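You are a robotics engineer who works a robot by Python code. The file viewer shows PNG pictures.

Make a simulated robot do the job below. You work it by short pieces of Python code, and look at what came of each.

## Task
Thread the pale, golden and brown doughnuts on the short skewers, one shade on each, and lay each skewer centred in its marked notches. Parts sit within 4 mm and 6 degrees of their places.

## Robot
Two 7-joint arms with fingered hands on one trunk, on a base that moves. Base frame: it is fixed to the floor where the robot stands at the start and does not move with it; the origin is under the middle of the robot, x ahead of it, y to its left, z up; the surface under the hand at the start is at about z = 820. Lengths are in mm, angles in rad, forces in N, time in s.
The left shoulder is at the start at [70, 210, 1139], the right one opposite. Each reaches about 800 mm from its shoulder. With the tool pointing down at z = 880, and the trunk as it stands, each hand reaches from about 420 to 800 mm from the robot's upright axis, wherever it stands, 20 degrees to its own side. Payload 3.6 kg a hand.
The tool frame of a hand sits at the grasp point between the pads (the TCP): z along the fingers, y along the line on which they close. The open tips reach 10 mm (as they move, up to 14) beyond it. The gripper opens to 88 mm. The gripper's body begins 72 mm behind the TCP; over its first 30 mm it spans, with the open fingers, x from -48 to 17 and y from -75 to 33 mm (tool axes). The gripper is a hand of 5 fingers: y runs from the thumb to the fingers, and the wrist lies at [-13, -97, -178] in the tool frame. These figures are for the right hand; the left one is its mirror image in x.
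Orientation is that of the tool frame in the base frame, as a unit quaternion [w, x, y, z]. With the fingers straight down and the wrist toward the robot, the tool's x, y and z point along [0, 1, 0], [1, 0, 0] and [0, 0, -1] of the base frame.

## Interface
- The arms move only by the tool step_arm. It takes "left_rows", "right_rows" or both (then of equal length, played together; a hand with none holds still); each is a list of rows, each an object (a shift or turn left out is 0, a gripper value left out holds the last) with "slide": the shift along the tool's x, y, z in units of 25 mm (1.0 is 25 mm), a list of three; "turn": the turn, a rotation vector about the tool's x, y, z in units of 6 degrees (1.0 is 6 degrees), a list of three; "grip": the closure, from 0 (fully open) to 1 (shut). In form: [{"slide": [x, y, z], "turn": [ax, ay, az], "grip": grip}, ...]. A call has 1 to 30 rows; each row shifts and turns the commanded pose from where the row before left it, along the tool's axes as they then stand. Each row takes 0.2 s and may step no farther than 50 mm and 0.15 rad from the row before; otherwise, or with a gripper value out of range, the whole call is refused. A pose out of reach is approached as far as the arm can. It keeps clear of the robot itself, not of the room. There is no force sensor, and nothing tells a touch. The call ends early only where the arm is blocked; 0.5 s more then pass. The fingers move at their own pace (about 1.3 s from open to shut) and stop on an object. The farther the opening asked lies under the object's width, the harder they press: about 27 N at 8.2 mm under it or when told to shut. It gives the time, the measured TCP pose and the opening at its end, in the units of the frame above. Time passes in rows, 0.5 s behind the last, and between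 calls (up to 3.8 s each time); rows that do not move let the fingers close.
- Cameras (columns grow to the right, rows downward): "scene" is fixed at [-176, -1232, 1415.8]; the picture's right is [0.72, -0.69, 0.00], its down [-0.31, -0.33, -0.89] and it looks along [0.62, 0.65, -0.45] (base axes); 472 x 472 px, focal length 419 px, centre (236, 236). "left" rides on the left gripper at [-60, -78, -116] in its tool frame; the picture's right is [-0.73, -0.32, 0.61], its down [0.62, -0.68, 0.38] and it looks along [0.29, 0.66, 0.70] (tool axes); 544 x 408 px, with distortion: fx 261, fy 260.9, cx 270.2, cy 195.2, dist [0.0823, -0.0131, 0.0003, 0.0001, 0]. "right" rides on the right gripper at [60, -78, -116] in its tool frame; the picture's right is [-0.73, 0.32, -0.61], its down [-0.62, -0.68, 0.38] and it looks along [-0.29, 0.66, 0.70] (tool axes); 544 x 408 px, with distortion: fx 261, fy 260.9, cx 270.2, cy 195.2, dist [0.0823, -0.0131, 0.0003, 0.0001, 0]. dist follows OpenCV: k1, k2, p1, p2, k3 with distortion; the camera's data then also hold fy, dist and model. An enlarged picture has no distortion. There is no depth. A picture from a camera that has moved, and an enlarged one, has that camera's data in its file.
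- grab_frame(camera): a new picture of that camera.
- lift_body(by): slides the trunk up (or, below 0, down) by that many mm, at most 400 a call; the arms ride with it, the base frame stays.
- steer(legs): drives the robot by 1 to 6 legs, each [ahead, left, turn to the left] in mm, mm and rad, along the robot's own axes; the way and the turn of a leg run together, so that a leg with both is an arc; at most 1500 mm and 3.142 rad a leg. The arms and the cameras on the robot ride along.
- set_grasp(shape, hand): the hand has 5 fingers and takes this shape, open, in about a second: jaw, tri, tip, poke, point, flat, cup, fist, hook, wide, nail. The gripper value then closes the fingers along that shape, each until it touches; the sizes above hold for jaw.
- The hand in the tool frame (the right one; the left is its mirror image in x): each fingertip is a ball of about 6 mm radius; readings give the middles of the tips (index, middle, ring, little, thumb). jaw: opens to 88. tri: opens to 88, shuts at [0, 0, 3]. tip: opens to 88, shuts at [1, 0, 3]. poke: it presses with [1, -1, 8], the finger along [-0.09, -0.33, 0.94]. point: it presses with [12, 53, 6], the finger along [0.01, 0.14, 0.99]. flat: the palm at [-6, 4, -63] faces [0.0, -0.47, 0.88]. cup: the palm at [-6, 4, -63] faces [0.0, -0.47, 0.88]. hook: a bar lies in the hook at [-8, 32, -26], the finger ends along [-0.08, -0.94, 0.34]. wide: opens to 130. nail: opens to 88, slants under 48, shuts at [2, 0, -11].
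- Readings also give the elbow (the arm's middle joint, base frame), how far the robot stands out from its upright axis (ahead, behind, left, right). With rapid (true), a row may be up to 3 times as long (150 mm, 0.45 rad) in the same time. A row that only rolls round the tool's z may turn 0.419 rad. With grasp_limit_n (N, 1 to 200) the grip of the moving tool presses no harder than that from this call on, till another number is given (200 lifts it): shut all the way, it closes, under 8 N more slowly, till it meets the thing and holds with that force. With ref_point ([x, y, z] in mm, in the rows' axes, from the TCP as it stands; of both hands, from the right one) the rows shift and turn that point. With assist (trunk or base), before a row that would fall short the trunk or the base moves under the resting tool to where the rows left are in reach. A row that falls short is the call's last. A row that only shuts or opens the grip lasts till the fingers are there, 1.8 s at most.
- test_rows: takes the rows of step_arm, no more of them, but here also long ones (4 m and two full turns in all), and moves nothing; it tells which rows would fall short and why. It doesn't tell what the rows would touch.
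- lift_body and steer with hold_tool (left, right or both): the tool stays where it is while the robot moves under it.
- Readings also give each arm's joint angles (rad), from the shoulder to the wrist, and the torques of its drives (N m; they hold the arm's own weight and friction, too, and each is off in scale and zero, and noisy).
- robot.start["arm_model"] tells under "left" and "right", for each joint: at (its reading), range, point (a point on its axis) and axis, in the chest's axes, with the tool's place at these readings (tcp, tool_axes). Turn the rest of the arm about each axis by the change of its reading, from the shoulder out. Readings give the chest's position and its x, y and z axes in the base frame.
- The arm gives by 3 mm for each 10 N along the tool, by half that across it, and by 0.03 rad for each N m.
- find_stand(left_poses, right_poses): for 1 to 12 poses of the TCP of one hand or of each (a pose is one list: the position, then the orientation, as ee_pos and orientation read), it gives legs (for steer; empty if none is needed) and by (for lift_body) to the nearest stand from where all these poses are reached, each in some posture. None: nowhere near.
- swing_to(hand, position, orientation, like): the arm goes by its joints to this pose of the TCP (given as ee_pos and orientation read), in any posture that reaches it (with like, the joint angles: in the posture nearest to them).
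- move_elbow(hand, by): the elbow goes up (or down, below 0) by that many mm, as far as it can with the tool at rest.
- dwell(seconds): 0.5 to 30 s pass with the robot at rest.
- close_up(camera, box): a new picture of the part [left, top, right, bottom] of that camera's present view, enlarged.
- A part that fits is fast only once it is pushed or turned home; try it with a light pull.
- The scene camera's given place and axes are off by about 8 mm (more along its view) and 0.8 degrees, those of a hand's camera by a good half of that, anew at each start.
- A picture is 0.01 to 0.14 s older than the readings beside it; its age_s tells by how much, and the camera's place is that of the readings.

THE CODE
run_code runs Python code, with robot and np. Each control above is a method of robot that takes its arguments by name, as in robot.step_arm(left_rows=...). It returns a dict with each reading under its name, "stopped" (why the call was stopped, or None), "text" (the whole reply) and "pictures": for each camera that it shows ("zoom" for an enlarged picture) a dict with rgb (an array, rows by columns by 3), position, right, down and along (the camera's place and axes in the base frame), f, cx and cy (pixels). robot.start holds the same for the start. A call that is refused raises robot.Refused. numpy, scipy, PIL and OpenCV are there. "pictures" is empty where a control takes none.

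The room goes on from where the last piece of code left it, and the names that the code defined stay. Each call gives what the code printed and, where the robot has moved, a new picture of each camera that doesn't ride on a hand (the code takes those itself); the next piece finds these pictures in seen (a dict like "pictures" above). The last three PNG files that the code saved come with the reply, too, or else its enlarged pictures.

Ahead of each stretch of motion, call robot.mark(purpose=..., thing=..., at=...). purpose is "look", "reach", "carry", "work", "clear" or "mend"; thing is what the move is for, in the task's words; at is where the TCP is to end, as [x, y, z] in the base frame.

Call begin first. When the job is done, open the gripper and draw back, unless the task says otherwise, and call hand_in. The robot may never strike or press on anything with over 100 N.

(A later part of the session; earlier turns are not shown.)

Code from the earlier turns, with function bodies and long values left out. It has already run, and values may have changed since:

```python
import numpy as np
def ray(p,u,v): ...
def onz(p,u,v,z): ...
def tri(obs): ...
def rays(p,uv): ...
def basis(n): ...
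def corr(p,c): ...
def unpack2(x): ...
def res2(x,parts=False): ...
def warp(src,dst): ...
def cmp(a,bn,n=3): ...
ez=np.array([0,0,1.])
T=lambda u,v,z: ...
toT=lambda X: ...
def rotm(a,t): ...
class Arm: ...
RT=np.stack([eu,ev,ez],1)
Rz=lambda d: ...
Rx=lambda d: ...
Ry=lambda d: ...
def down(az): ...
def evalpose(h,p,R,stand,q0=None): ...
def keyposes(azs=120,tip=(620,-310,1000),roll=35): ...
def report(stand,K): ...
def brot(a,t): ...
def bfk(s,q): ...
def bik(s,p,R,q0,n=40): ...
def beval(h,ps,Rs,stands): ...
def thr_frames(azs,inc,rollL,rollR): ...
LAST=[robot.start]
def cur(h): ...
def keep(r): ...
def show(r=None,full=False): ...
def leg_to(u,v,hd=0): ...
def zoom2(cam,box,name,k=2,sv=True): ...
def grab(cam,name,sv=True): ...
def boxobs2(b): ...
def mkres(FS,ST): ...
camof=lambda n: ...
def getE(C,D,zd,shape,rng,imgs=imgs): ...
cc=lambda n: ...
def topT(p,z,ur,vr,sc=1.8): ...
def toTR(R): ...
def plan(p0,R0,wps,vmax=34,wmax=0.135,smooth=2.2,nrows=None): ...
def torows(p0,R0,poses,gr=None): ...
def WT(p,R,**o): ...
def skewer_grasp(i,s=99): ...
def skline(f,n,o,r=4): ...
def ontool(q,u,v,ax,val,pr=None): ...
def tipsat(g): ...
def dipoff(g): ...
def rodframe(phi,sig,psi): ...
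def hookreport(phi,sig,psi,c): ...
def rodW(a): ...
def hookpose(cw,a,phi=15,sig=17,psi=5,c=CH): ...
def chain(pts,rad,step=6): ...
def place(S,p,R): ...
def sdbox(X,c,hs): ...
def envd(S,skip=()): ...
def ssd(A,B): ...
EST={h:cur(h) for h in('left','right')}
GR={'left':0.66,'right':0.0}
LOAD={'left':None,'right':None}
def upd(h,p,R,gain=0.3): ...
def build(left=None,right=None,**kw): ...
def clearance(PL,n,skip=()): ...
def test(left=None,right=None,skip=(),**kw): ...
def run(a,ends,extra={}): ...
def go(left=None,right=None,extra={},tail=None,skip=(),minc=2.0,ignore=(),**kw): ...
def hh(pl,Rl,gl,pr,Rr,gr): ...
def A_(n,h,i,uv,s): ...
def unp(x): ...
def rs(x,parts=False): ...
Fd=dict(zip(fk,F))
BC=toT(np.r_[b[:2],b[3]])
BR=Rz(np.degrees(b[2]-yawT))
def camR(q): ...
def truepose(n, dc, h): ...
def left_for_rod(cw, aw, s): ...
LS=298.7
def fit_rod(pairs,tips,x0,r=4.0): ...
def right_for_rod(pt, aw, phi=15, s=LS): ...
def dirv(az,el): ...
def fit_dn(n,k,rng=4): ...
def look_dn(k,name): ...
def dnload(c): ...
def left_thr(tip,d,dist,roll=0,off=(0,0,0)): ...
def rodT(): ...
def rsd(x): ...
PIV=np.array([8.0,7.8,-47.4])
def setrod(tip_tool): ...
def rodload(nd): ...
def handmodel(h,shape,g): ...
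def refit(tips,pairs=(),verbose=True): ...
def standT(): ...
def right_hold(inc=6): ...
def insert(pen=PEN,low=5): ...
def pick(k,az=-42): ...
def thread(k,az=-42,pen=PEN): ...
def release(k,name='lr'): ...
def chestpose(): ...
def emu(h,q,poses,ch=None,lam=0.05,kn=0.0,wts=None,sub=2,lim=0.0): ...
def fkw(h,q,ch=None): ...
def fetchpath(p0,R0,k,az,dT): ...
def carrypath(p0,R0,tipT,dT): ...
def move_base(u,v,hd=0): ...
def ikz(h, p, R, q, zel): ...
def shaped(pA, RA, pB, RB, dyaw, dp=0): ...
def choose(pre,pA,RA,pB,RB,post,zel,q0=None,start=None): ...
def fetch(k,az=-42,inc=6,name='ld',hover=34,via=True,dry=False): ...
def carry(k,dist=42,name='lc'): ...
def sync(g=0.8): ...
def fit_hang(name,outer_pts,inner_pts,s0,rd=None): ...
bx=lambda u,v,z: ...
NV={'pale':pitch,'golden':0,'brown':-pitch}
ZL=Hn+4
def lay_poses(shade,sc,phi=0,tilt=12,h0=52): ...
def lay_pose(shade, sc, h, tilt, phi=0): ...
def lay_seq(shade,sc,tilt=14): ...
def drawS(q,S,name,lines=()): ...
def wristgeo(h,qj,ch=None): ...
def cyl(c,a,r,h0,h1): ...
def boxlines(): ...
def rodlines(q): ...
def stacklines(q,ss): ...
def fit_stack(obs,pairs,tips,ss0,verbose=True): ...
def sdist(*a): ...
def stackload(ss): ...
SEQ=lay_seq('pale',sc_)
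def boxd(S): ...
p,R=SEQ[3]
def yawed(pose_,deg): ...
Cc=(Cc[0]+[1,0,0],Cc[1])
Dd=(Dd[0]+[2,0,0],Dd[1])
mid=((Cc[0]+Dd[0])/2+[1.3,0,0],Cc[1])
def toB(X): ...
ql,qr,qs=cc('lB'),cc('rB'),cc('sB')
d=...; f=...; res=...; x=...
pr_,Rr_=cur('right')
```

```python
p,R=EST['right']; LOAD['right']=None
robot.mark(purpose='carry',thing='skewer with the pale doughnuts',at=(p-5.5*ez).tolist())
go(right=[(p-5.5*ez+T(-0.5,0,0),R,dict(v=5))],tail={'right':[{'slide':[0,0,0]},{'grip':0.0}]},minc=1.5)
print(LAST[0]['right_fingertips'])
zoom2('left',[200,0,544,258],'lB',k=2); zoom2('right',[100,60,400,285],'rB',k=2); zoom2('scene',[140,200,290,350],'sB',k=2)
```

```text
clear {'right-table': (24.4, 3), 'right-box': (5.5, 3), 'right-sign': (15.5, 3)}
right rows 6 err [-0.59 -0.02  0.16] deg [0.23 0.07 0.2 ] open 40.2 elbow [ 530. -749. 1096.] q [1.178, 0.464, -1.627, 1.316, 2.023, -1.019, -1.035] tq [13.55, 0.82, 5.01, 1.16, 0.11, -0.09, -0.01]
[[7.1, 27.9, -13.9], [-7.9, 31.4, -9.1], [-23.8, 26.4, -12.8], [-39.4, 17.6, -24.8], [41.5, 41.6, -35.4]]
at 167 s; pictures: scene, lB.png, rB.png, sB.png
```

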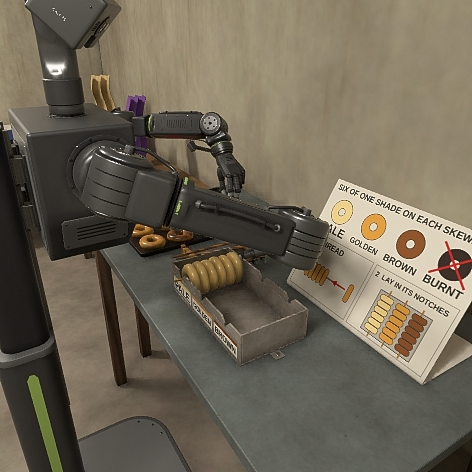

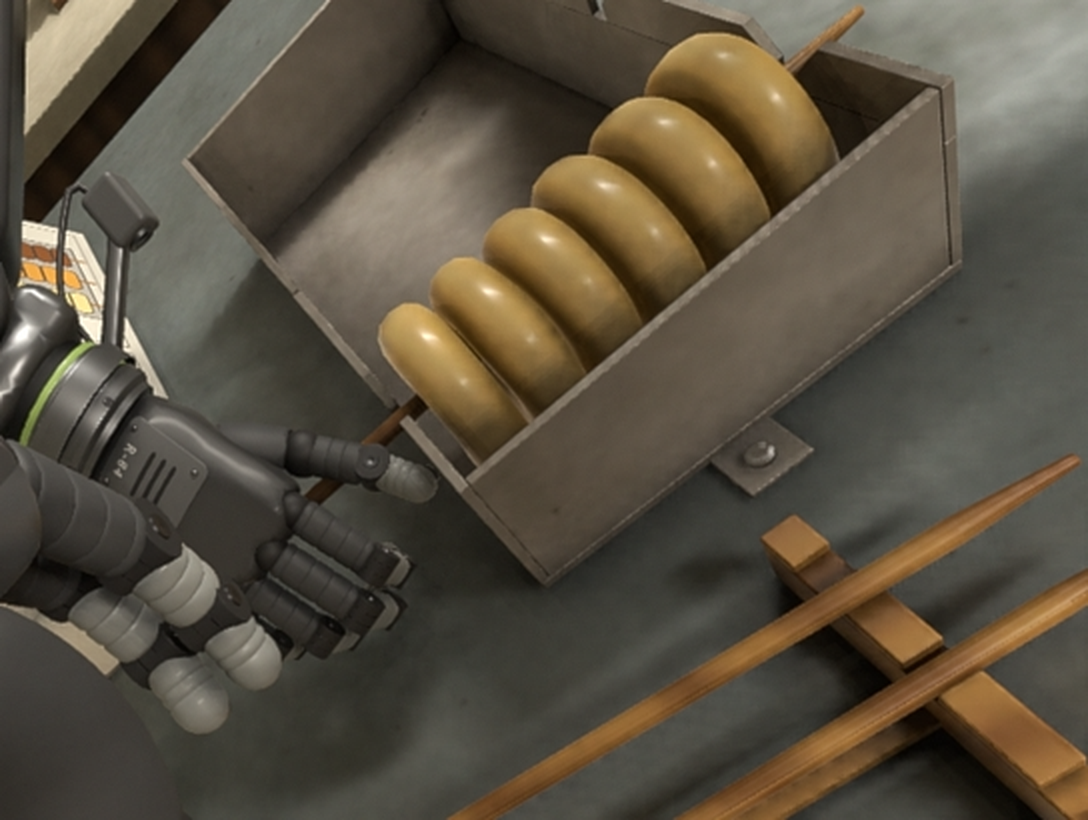

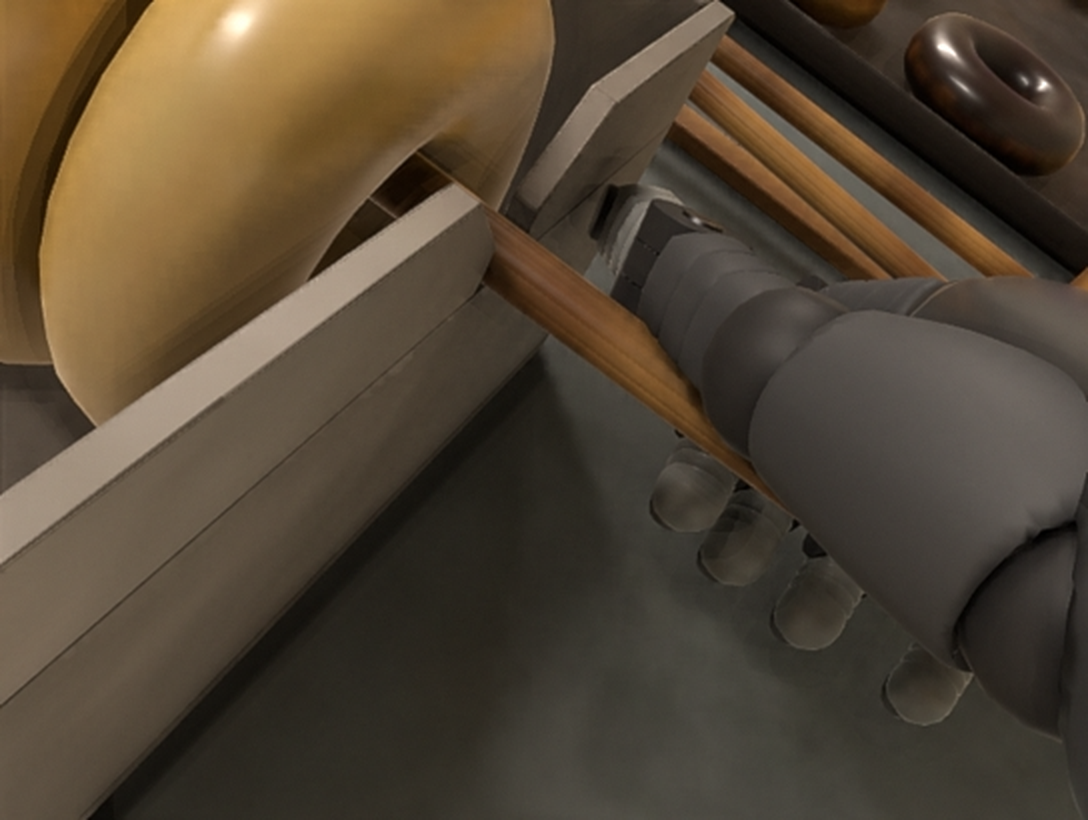

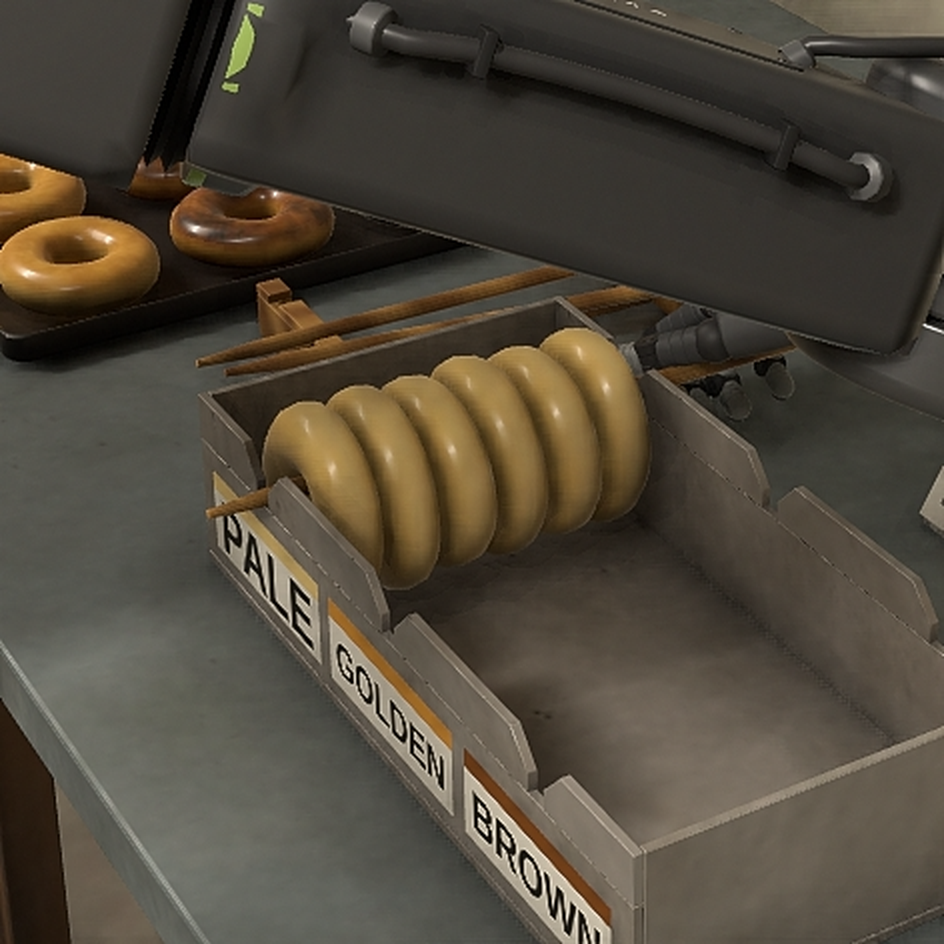

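```python
LAID={'pale':191.65}
_envd=envd
def envd(S,skip=()):
    o=_envd(S,skip); Y=(S[:,:3]@RT-BC)@BR; r=S[:,3]
    for sh_,ut in LAID.items():
        v=NV[sh_]
        du=np.maximum(np.maximum(Y[:,0]-ut,ut-LS-Y[:,0]),0); o['rod_'+sh_]=(np.hypot(du,np.hypot(Y[:,1]-v,Y[:,2]-ZL))-4-r).min()
        du=np.maximum(np.abs(Y[:,0])-68,0); dr=np.maximum(np.hypot(Y[:,1]-v,Y[:,2]-ZL+8.5)-28,0); o['stack_'+sh_]=(np.hypot(du,dr)-12.5-r).min()
    return o
AZP=-90-0.66
def pinch_pose(shade,ut,s=38,dz=2.4): return bx(ut-s,NV[shade],ZL+dz),down(AZP)
p,R=EST['right']
wr=[(p+T(2,6,18),R,dict(v=10)),(p+T(0,7,80),R,dict(v=26)),(T(615,-575,985),R)]
pp,Rp=pinch_pose('pale',191.65)
wl=[(*EST['left'],dict(t=6)),WT(pp+[0,10,70],Rp),WT(pp+[0,0,34],Rp,v=22)]
wr+=[(wr[-1][0],R,dict(t=3))]
test(left=wl,right=wr)
```

```text
rows 15 every row is in reach {'left-rod_pale': (29.3, 14), 'right-table': (10.3, 0), 'right-box': (5.4, 0), 'right-sign': (15.7, 0), 'right-rod_pale': (-2.2, 0), 'right-stack_pale': (8.2, 0)}
at 167 s; pictures: scene
```

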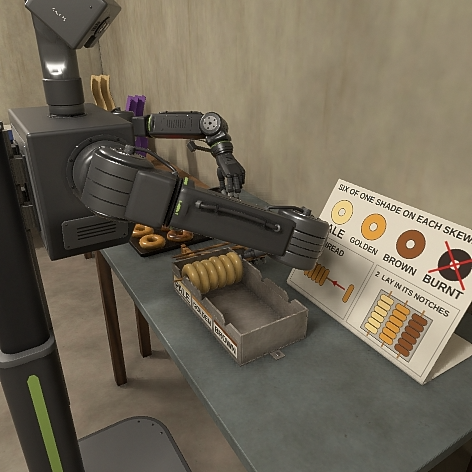

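```python
a,W,PL,n=build(left=wl,right=wr)
print([round(envd(place(handmodel('right','hook',0),*x))['rod_pale'],1) for x in PL['right'][0]])
robot.mark(purpose='clear',thing='skewer with the pale doughnuts',at=wr[-1][0].tolist())
go(left=wl,right=wr,ignore=('right-rod_pale',))
zoom2('left',[180,60,480,285],'lB',k=2); zoom2('right',[0,0,400,300],'rB',k=2); zoom2('scene',[150,200,310,360],'sB',k=2)
```

```text
[np.float64(-1.5), np.float64(4.3), np.float64(15.3), np.float64(14.4), np.float64(23.1), np.float64(33.2), np.float64(42.7), np.float64(60.8), np.float64(82.3), np.float64(106.4), np.float64(121.0), np.float64(123.3), np.float64(123.3), np.float64(123.3), np.float64(123.3)]
clear {'left-rod_pale': (29.3, 14), 'right-table': (10.3, 0), 'right-box': (5.4, 0), 'right-sign': (15.7, 0), 'right-rod_pale': (-2.2, 0), 'right-stack_pale': (8.2, 0)}
left rows 15 err [ 0.17 -2.34 -0.65] deg [-0.11 -0.01  0.22] open 30.1 elbow [ 535. -103. 1118.] q [1.257, 0.476, -1.484, 1.597, 1.625, -0.949, -0.578] tq [13.77, -0.56, 6.26, 1.06, 0.16, 0.48, 0.0]
right rows 15 err [ 0.43 -1.94  0.3 ] deg [-0.06 -0.1   0.05] open 40.2 elbow [ 466. -868. 1175.] q [1.419, 0.941, -1.538, 1.791, 2.143, -1.236, -0.909] tq [11.59, 0.18, 6.41, 0.6, 0.49, 0.14, 0.03]
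at 170 s; pictures: scene, lB.png, rB.png, sB.png
```

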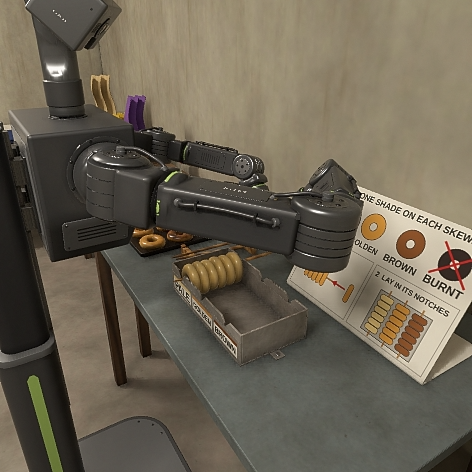

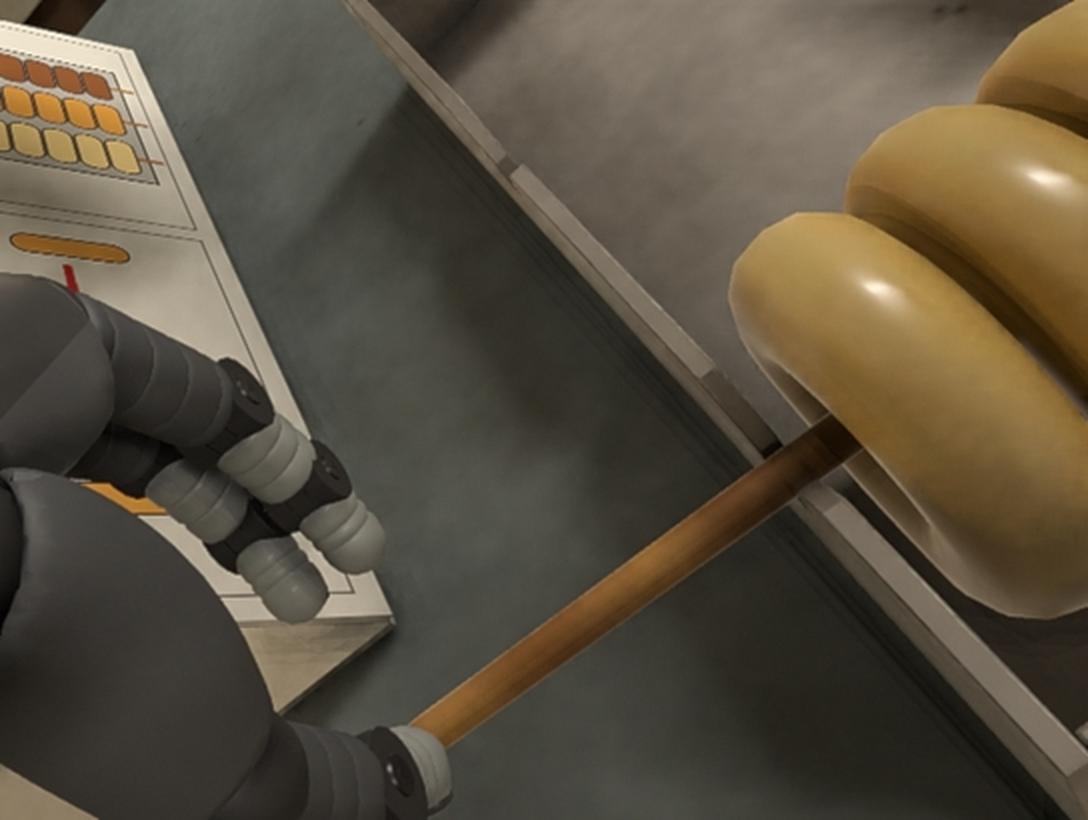

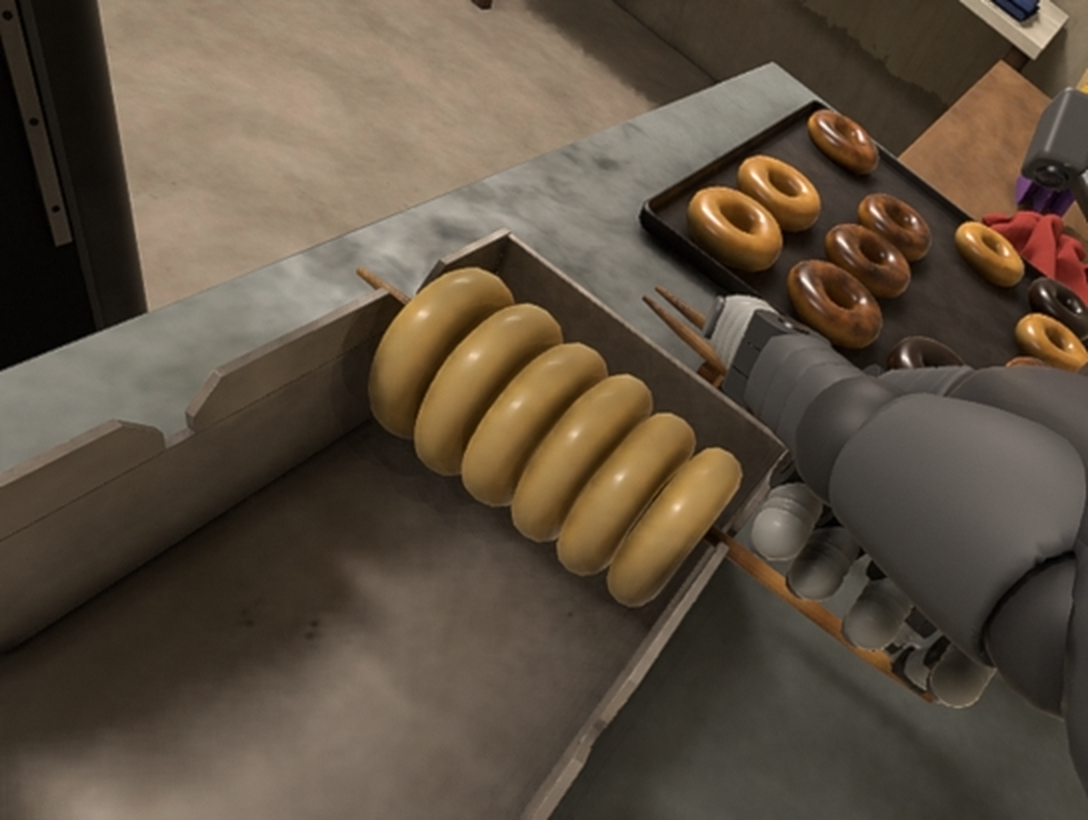

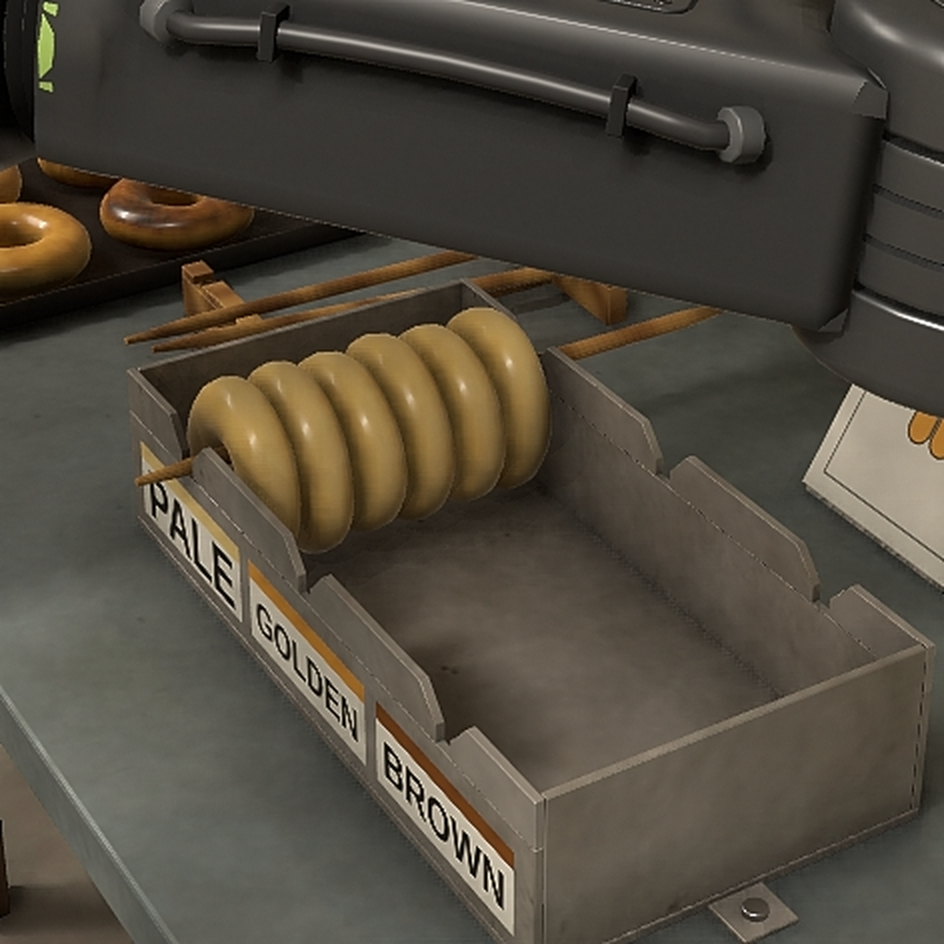

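```python
def along(name,u,v,shade):
    c,w=ray(cc(name),u,v); o=T(*bx(0,NV[shade],ZL)); d=RT@BR[:,0]
    A=np.stack([d,-w],1); t=np.linalg.lstsq(A,c-o,rcond=None)[0]; return round(t[0],1),round(np.linalg.norm(o+t[0]*d-c-t[1]*w),1)
print('tip scene',along('sB',137,483,'pale'),'tip right',along('rB',358,271,'pale'),'tail right',along('rB',935,699,'pale'))
ql=cc('lB'); pl,Rl=cur('left')
for a_,b_ in(((420,716),(448,747)),((600,584),(625,619)),((770,457),(797,492))):
    X=(onz(ql,*a_,BC[2]+ZL)+onz(ql,*b_,BC[2]+ZL))/2; print(toB(X),Rl.T@(X-pl))
print(toB(pl),toB(EST['left'][0]),LAST[0]['left_fingertips'])
o=lambda u:T(*bx(u,NV['pale'],ZL))
drawS(ql,[],'a',lines=boxlines()+skline(o(191.65),o(60),ql['position']))
q=cc('rB'); drawS(q,[],'b',lines=boxlines()+skline(o(191.65),o(191.65-LS),q['position']))
```

```text
tip scene (np.float64(-106.3), np.float64(1.4)) tip right (np.float64(-106.4), np.float64(2.7)) tail right (np.float64(195.3), np.float64(0.7))
[160.33 104.37  61.05] [ 6.48 -1.98 35.74]
[118.28 104.31  61.05] [-35.58  -2.08  35.73]
[ 82.71 103.89  61.05] [-71.14  -1.8   35.73]
[153.85 102.43  96.79] [153.71 104.07  97.25] [[-6.4, 21.0, 2.7], [8.4, 20.4, 3.7], [20.4, -5.4, -46.4], [30.2, -7.6, -51.4], [-0.2, -20.8, 1.9]]
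at 170 s; pictures: a.png, b.png
```

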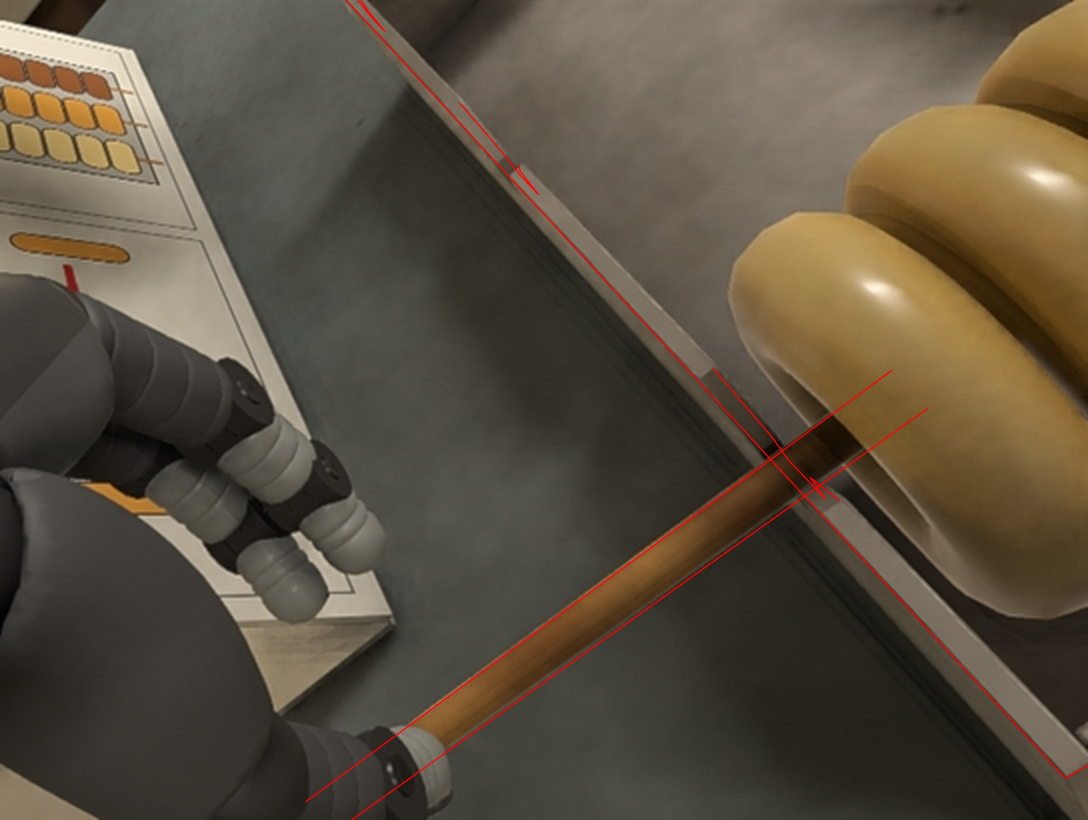

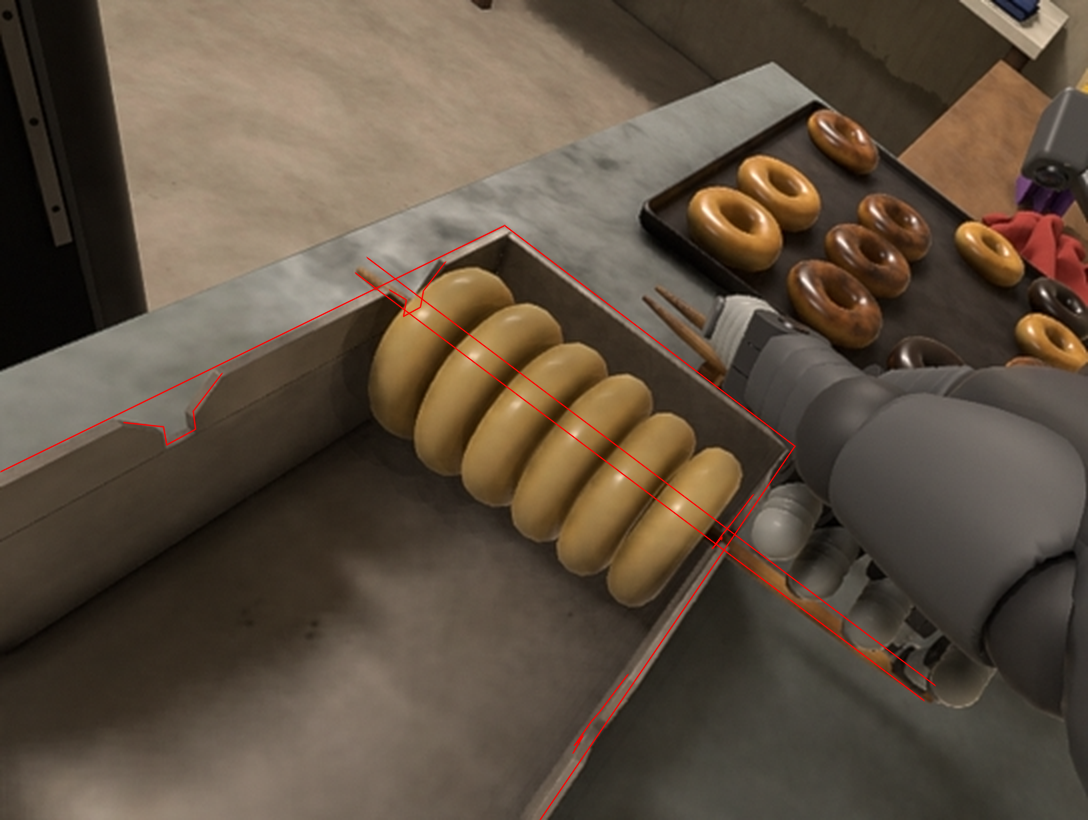

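```python
LAID['pale']=192.3
upd('left',*EST['left'],gain=0.9)
pp,Rp=pinch_pose('pale',192.3); pp=pp+[0,-0.4,0]
robot.mark(purpose='reach',thing='tail of the pale skewer',at=T(*pp).tolist())
go(left=[WT(pp,Rp,v=12)],tail={'left':[{'slide':[0,0,0]},{'grip':1.0}]},extra={'grasp_limit_n':6},minc=1)
print(LAST[0]['left_fingertips'],toB(cur('left')[0]))
zoom2('left',[200,100,480,310],'lB',k=1); zoom2('scene',[155,240,215,300],'sz',k=1)
```

```text
clear {'left-rod_pale': (9.8, 4)}
left rows 7 err [ 0.56  1.77 -1.75] deg [-0.11 -0.01  0.22] open 2.6 elbow [ 535. -109. 1100.] q [1.194, 0.463, -1.496, 1.545, 1.6, -0.909, -0.635] tq [14.62, 0.8, 6.55, 1.23, 0.17, 0.13, -0.05]
[[-8.3, 5.3, 4.3], [7.1, 6.1, 3.9], [20.7, -5.8, -51.4], [30.3, -6.3, -56.4], [0.2, -10.1, 1.6]] [154.84 106.15  61.69]
at 174 s; pictures: scene, lB.png, sz.png
```

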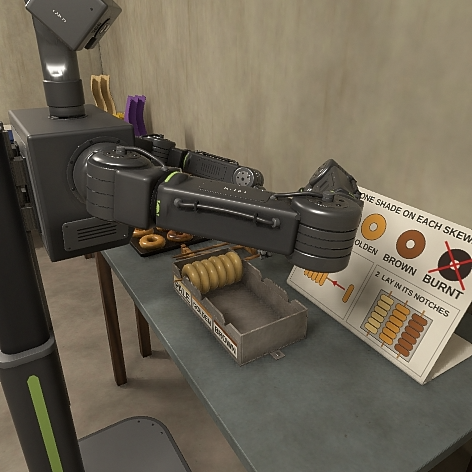

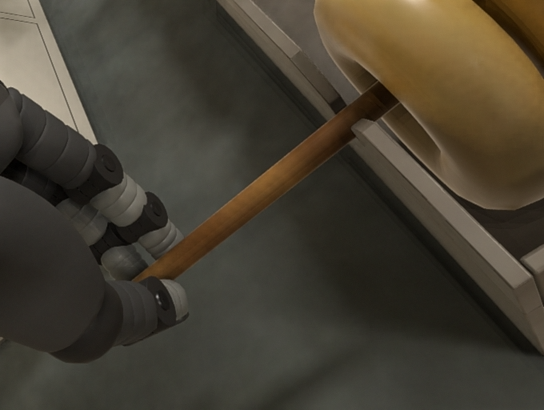

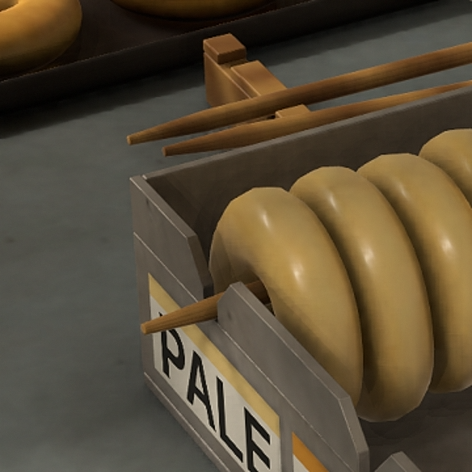

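```python
print(along('sz',141,329,'pale'))
p,R=EST['left']; dB=RT@BR[:,0]
robot.mark(purpose='work',thing='centre the pale skewer in its notches',at=(p-43*dB).tolist())
go(left=[(p-48.5*dB+0.6*ez,R,dict(v=9))],ignore=('left-rod_pale',),minc=1)
print(LAST[0]['left_fingertips'],toB(cur('left')[0]))
zoom2('left',[200,60,520,300],'lB',k=1); zoom2('scene',[145,245,205,305],'sz',k=1); zoom2('right',[90,60,330,240],'rB',k=2)
```

```text
(np.float64(-107.0), np.float64(1.0))
clear {'left-box': (8.7, 7), 'left-rod_pale': (-4.4, 0), 'left-stack_pale': (11.5, 7)}
left rows 8 err [2.79 0.87 0.07] deg [-0.18 -0.13 -0.2 ] open 2.5 elbow [ 523.  -88. 1105.] q [1.192, 0.536, -1.548, 1.754, 1.491, -0.86, -0.466] tq [12.52, 0.57, 5.45, 2.24, 0.47, -0.45, 0.07]
[[-7.2, 6.1, 3.9], [7.1, 6.1, 3.9], [21.4, -4.4, -54.7], [31.0, -5.0, -59.3], [0.2, -10.1, 1.6]] [108.75 105.8   63.59]
at 176 s; pictures: scene, lB.png, sz.png, rB.png
```

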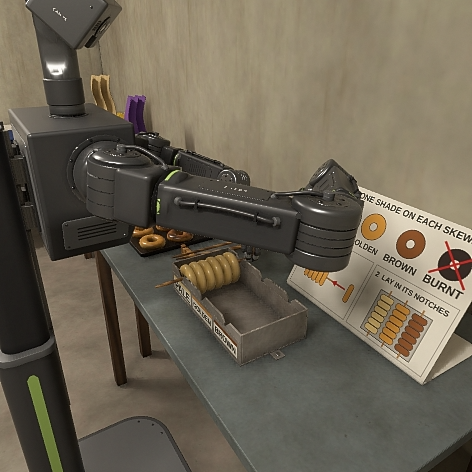

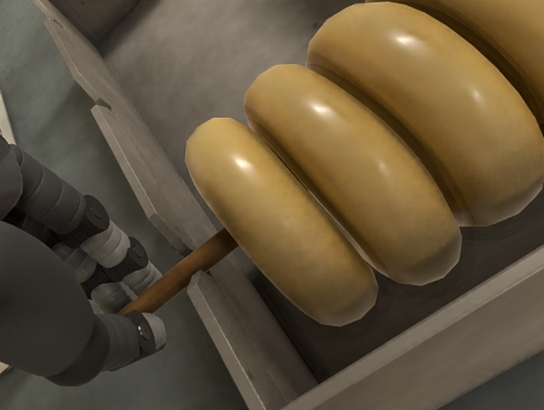

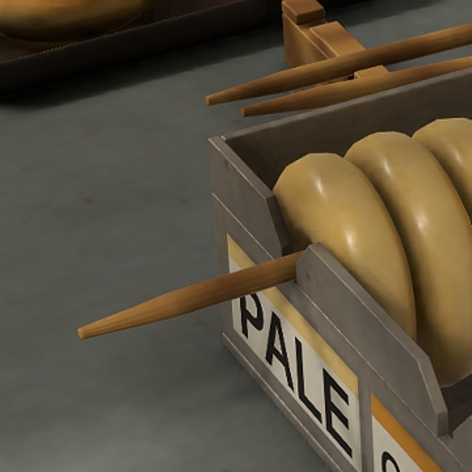

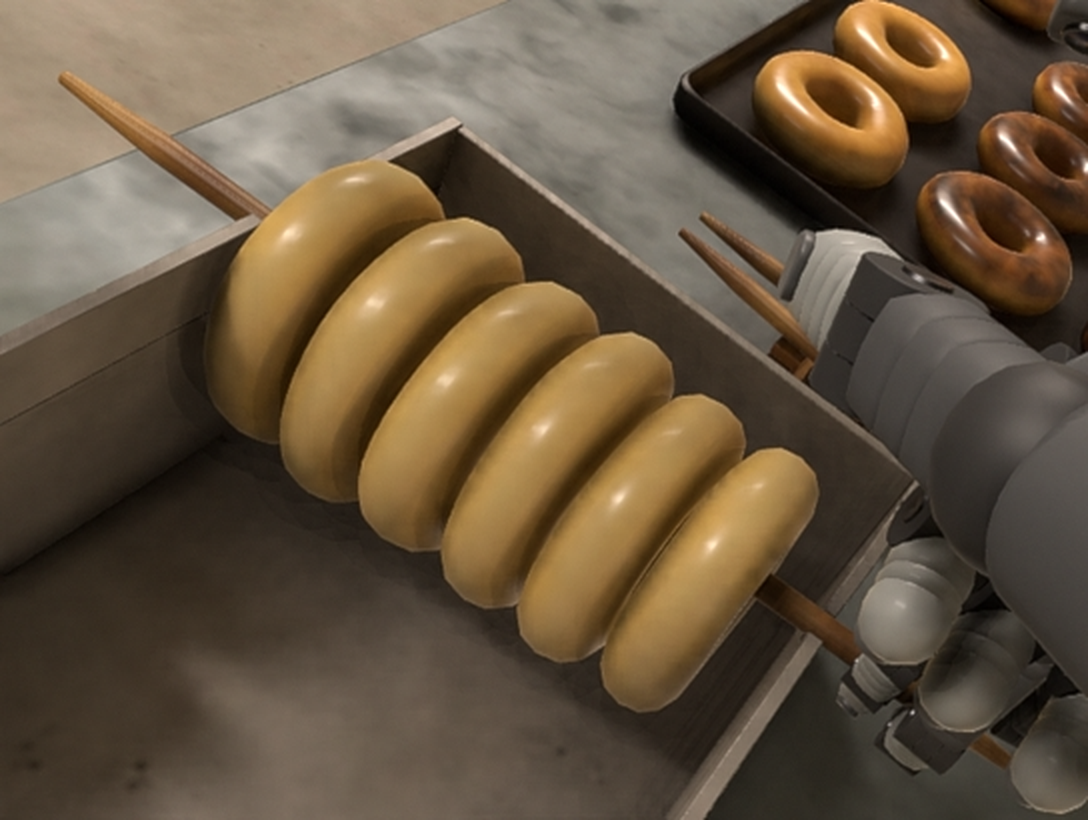

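```python
print('tip scene',along('sz',80,334,'pale'),'tip right',along('rB',62,76,'pale'),-LS/2)
X,e=tri([(cc('sz'),80,334),(cc('rB'),62,76)]); print(toB(X),e)
o=lambda u:T(*bx(u,NV['pale'],ZL))
q=cc('sz'); drawS(q,[],'a',lines=boxlines()+skline(o(LS/2),o(-LS/2),q['position']))
q=cc('rB'); drawS(q,[],'b',lines=boxlines()+skline(o(LS/2),o(-LS/2),q['position']))
```

```text
tip scene (np.float64(-152.2), np.float64(1.8)) tip right (np.float64(-152.8), np.float64(2.0)) -149.35
[-152.41  102.95   60.03] [0.02326460540054428, 0.023264605400510643]
at 176 s; pictures: a.png, b.png
```

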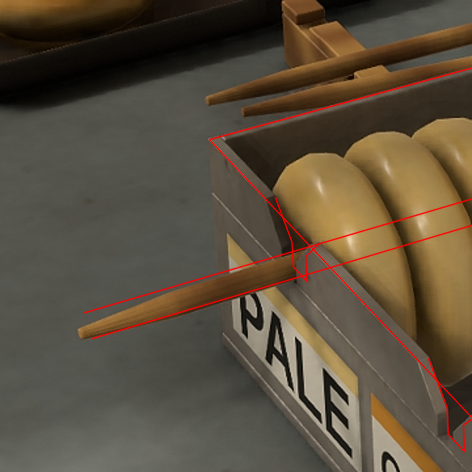

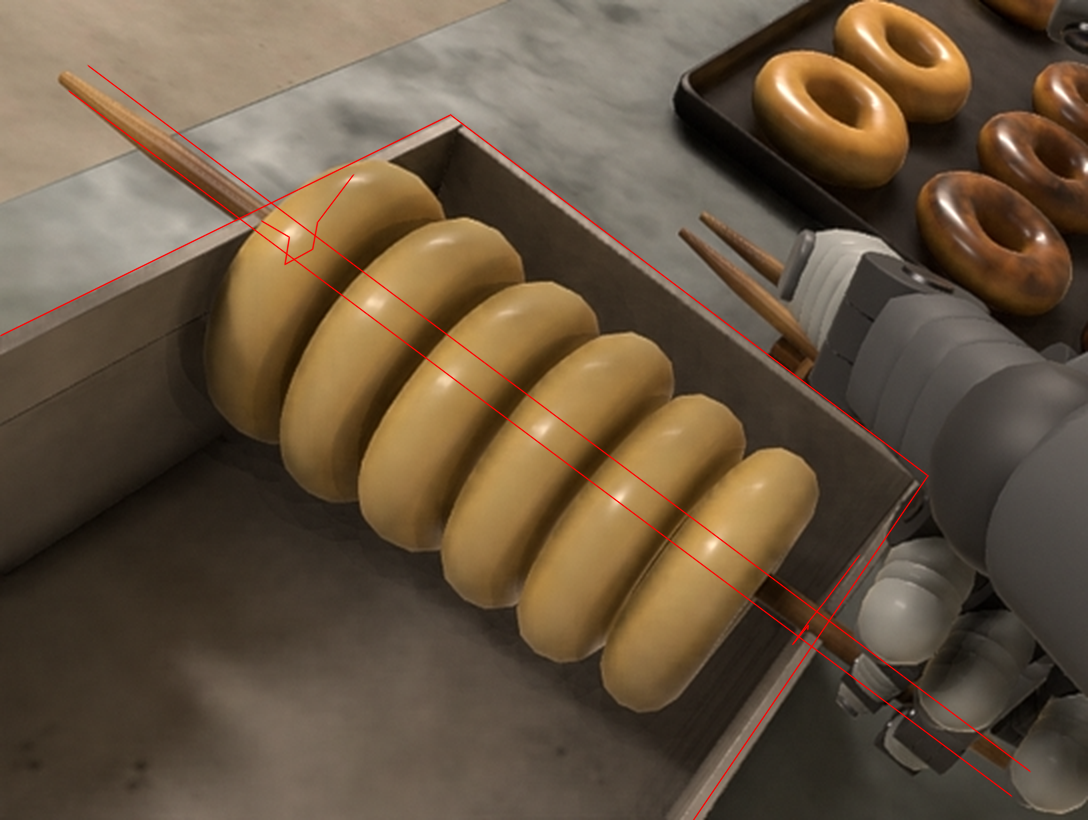

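```python
p,R=EST['left']
rows=torows(p,R,[(p-2.5*dB,R),(p-4.6*dB,R),(p-4.6*dB,R),(p-4.6*dB,R),(p-1*dB,R),(p+3.5*dB,R),(p+6.4*dB,R)])
run({'left_rows':rows},{'left':(p+6.4*dB-0.84*dB,R)})
zoom2('scene',[145,245,205,305],'sz',k=1); zoom2('right',[90,60,330,240],'rB',k=2)
```

```text
left rows 7 err [-0.02 -0.29 -0.85] deg [-0.01 -0.08 -0.13] open 2.2 elbow [ 527.  -92. 1102.] q [1.189, 0.527, -1.543, 1.73, 1.503, -0.866, -0.487] tq [13.81, 0.4, 7.05, 0.84, -0.01, 0.3, -0.13]
at 178 s; pictures: scene, sz.png, rB.png
```

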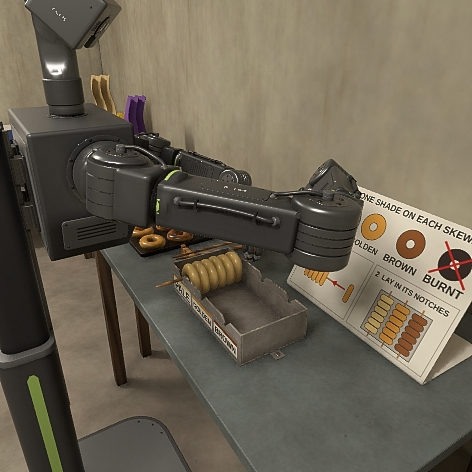

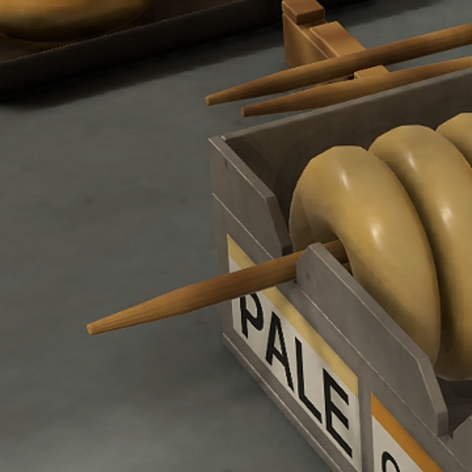

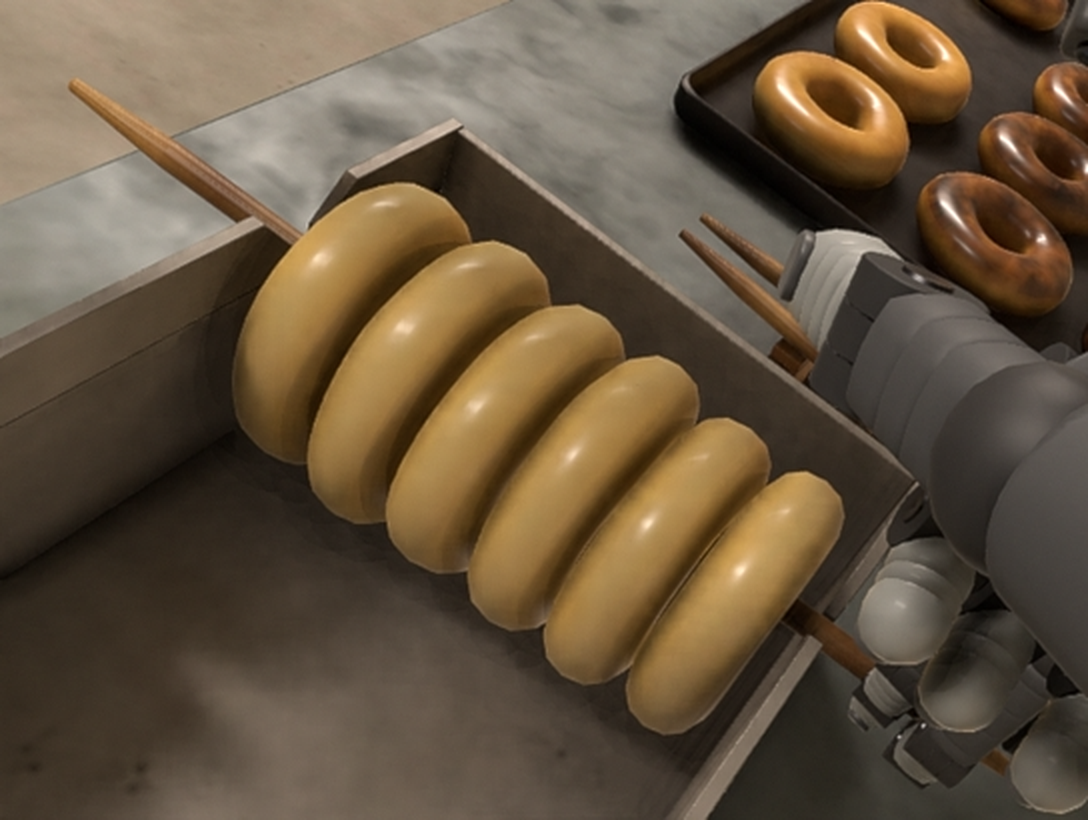

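```python
print('tip scene',along('sz',88,329,'pale'),'tip right',along('rB',72,83,'pale'),-LS/2)
X,e=tri([(cc('sz'),88,329),(cc('rB'),72,83)]); print(toB(X),e)
assert abs(toB(X)[0]+LS/2)<1.5
LAID['pale']=LS/2
p,R=EST['left']
robot.mark(purpose='clear',thing='skewer with the pale doughnuts',at=(p+72*ez).tolist())
GR['left']=0.68
a,W,PL,n=build(left=[(p+20*ez,R,dict(v=12)),(p+72*ez+T(0,-6,0),R,dict(v=26))]); print(clearance(PL,n))
a['left_rows']=[{'grip':0.68}]+a['left_rows']
run(a,{'left':W['left'][-1][:2]})
zoom2('scene',[145,245,205,305],'sz',k=1); zoom2('right',[90,60,360,262],'rB',k=2); zoom2('left',[200,60,520,300],'lB',k=2)
```

```text
tip scene (np.float64(-149.4), np.float64(1.1)) tip right (np.float64(-150.0), np.float64(1.7)) -149.35
[-149.64  103.24   60.5 ] [0.22128464501517414, 0.22128464501517853]
{'hands': (22.6, 5), 'left-box': (15.0, 0), 'left-rod_pale': (9.5, 0), 'left-stack_pale': (18.1, 0)}
left rows 7 err [ 0.56 -0.11  0.11] deg [-0.01 -0.06 -0.09] open 29.2 elbow [ 537.  -88. 1138.] q [1.316, 0.534, -1.487, 1.805, 1.58, -0.963, -0.398] tq [13.81, 0.47, 6.84, 0.83, 0.28, 0.43, -0.07]
at 181 s; pictures: scene, sz.png, rB.png, lB.png
```

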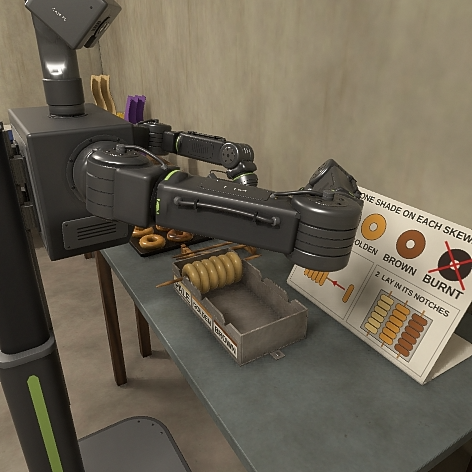

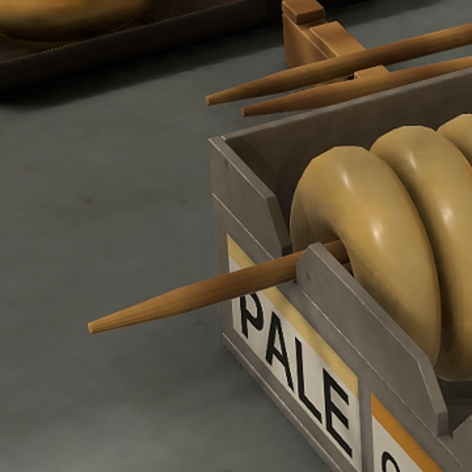

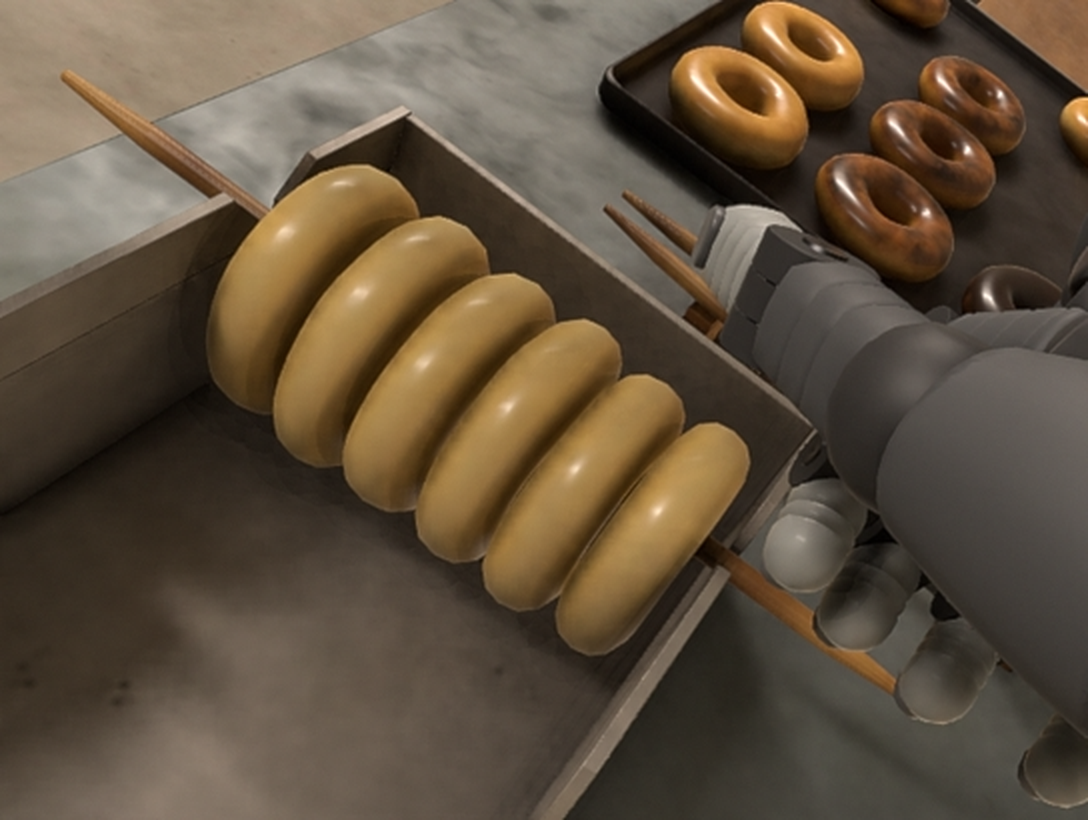

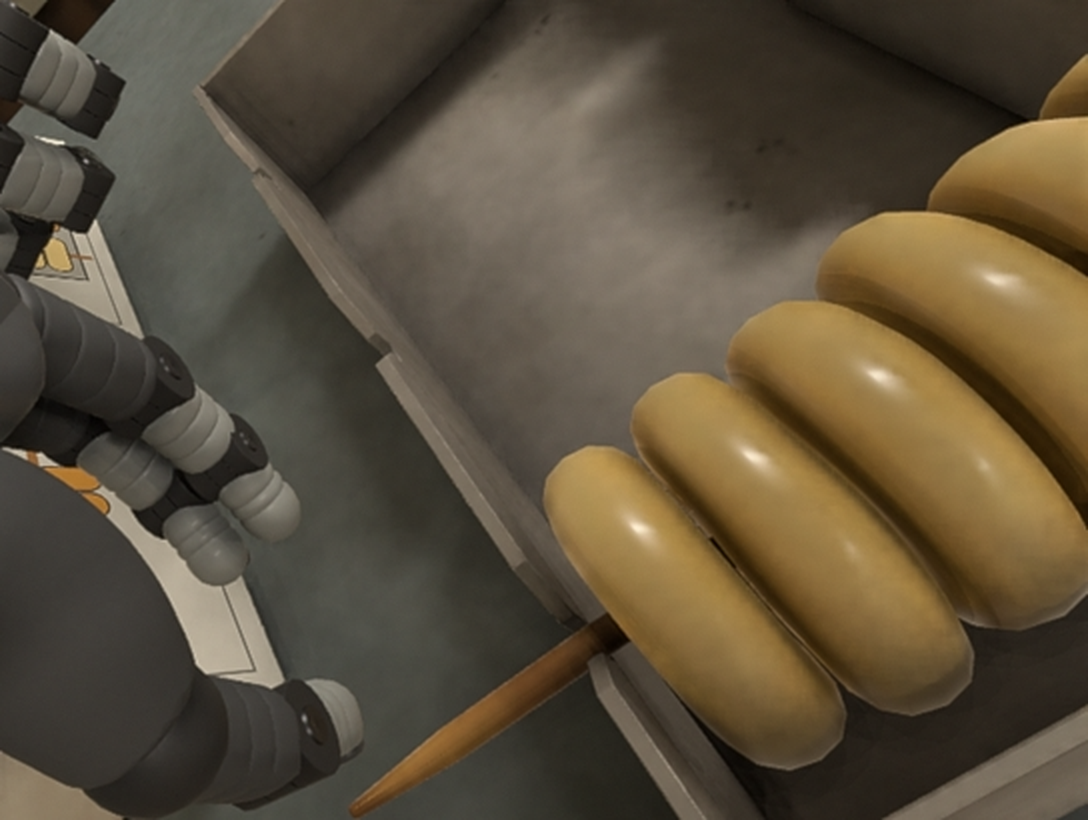

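```python
print('tip',along('sz',89,328,'pale'),along('rB',64,74,'pale'),'tail',along('lB',352,812,'pale'))
f2=toT(Fd['s2f']); n2=toT(Fd['s2n']); a2=(n2-f2)/np.linalg.norm(n2-f2); print(f2,n2,a2)
robot.mark(purpose='reach',thing='short skewer for the golden doughnuts',at=T(*(f2+151*a2)).tolist())
move_base(195,-188); sync(); show()
grab('left','lA'); grab('right','rA')
```

```text
tip (np.float64(-149.0), np.float64(0.9)) (np.float64(-150.7), np.float64(0.7)) tail (np.float64(150.5), np.float64(0.7))
[ 787.79 -286.01  846.87] [ 488.92 -277.88  846.87] [-1.    0.03 -0.  ]
leg [1.0737275127169372, 240.08917060562123, 0.0]
left after drive [-0.45  2.64  0.27]
right after drive [-0.28  1.93  0.61]
stand [ 195.11 -189.79    0.  ] -0.07588837482578016 None
t 182.9 stopped None base [150.2, -227.0, -0.216] chest [154.1, -225.5, 1207.5]
  left T [ 640.37 -212.97  957.4 ] open 29.2 elbowT [ 538.  153. 1140.] q [1.316, 0.534, -1.487, 1.805, 1.581, -0.965, -0.398]
  right T [ 617.13 -334.51  985.7 ] open 40.2 elbowT [ 469. -628. 1175.] q [1.415, 0.939, -1.541, 1.789, 2.14, -1.232, -0.911]
at 183 s; pictures: scene, lA.png, rA.png
```

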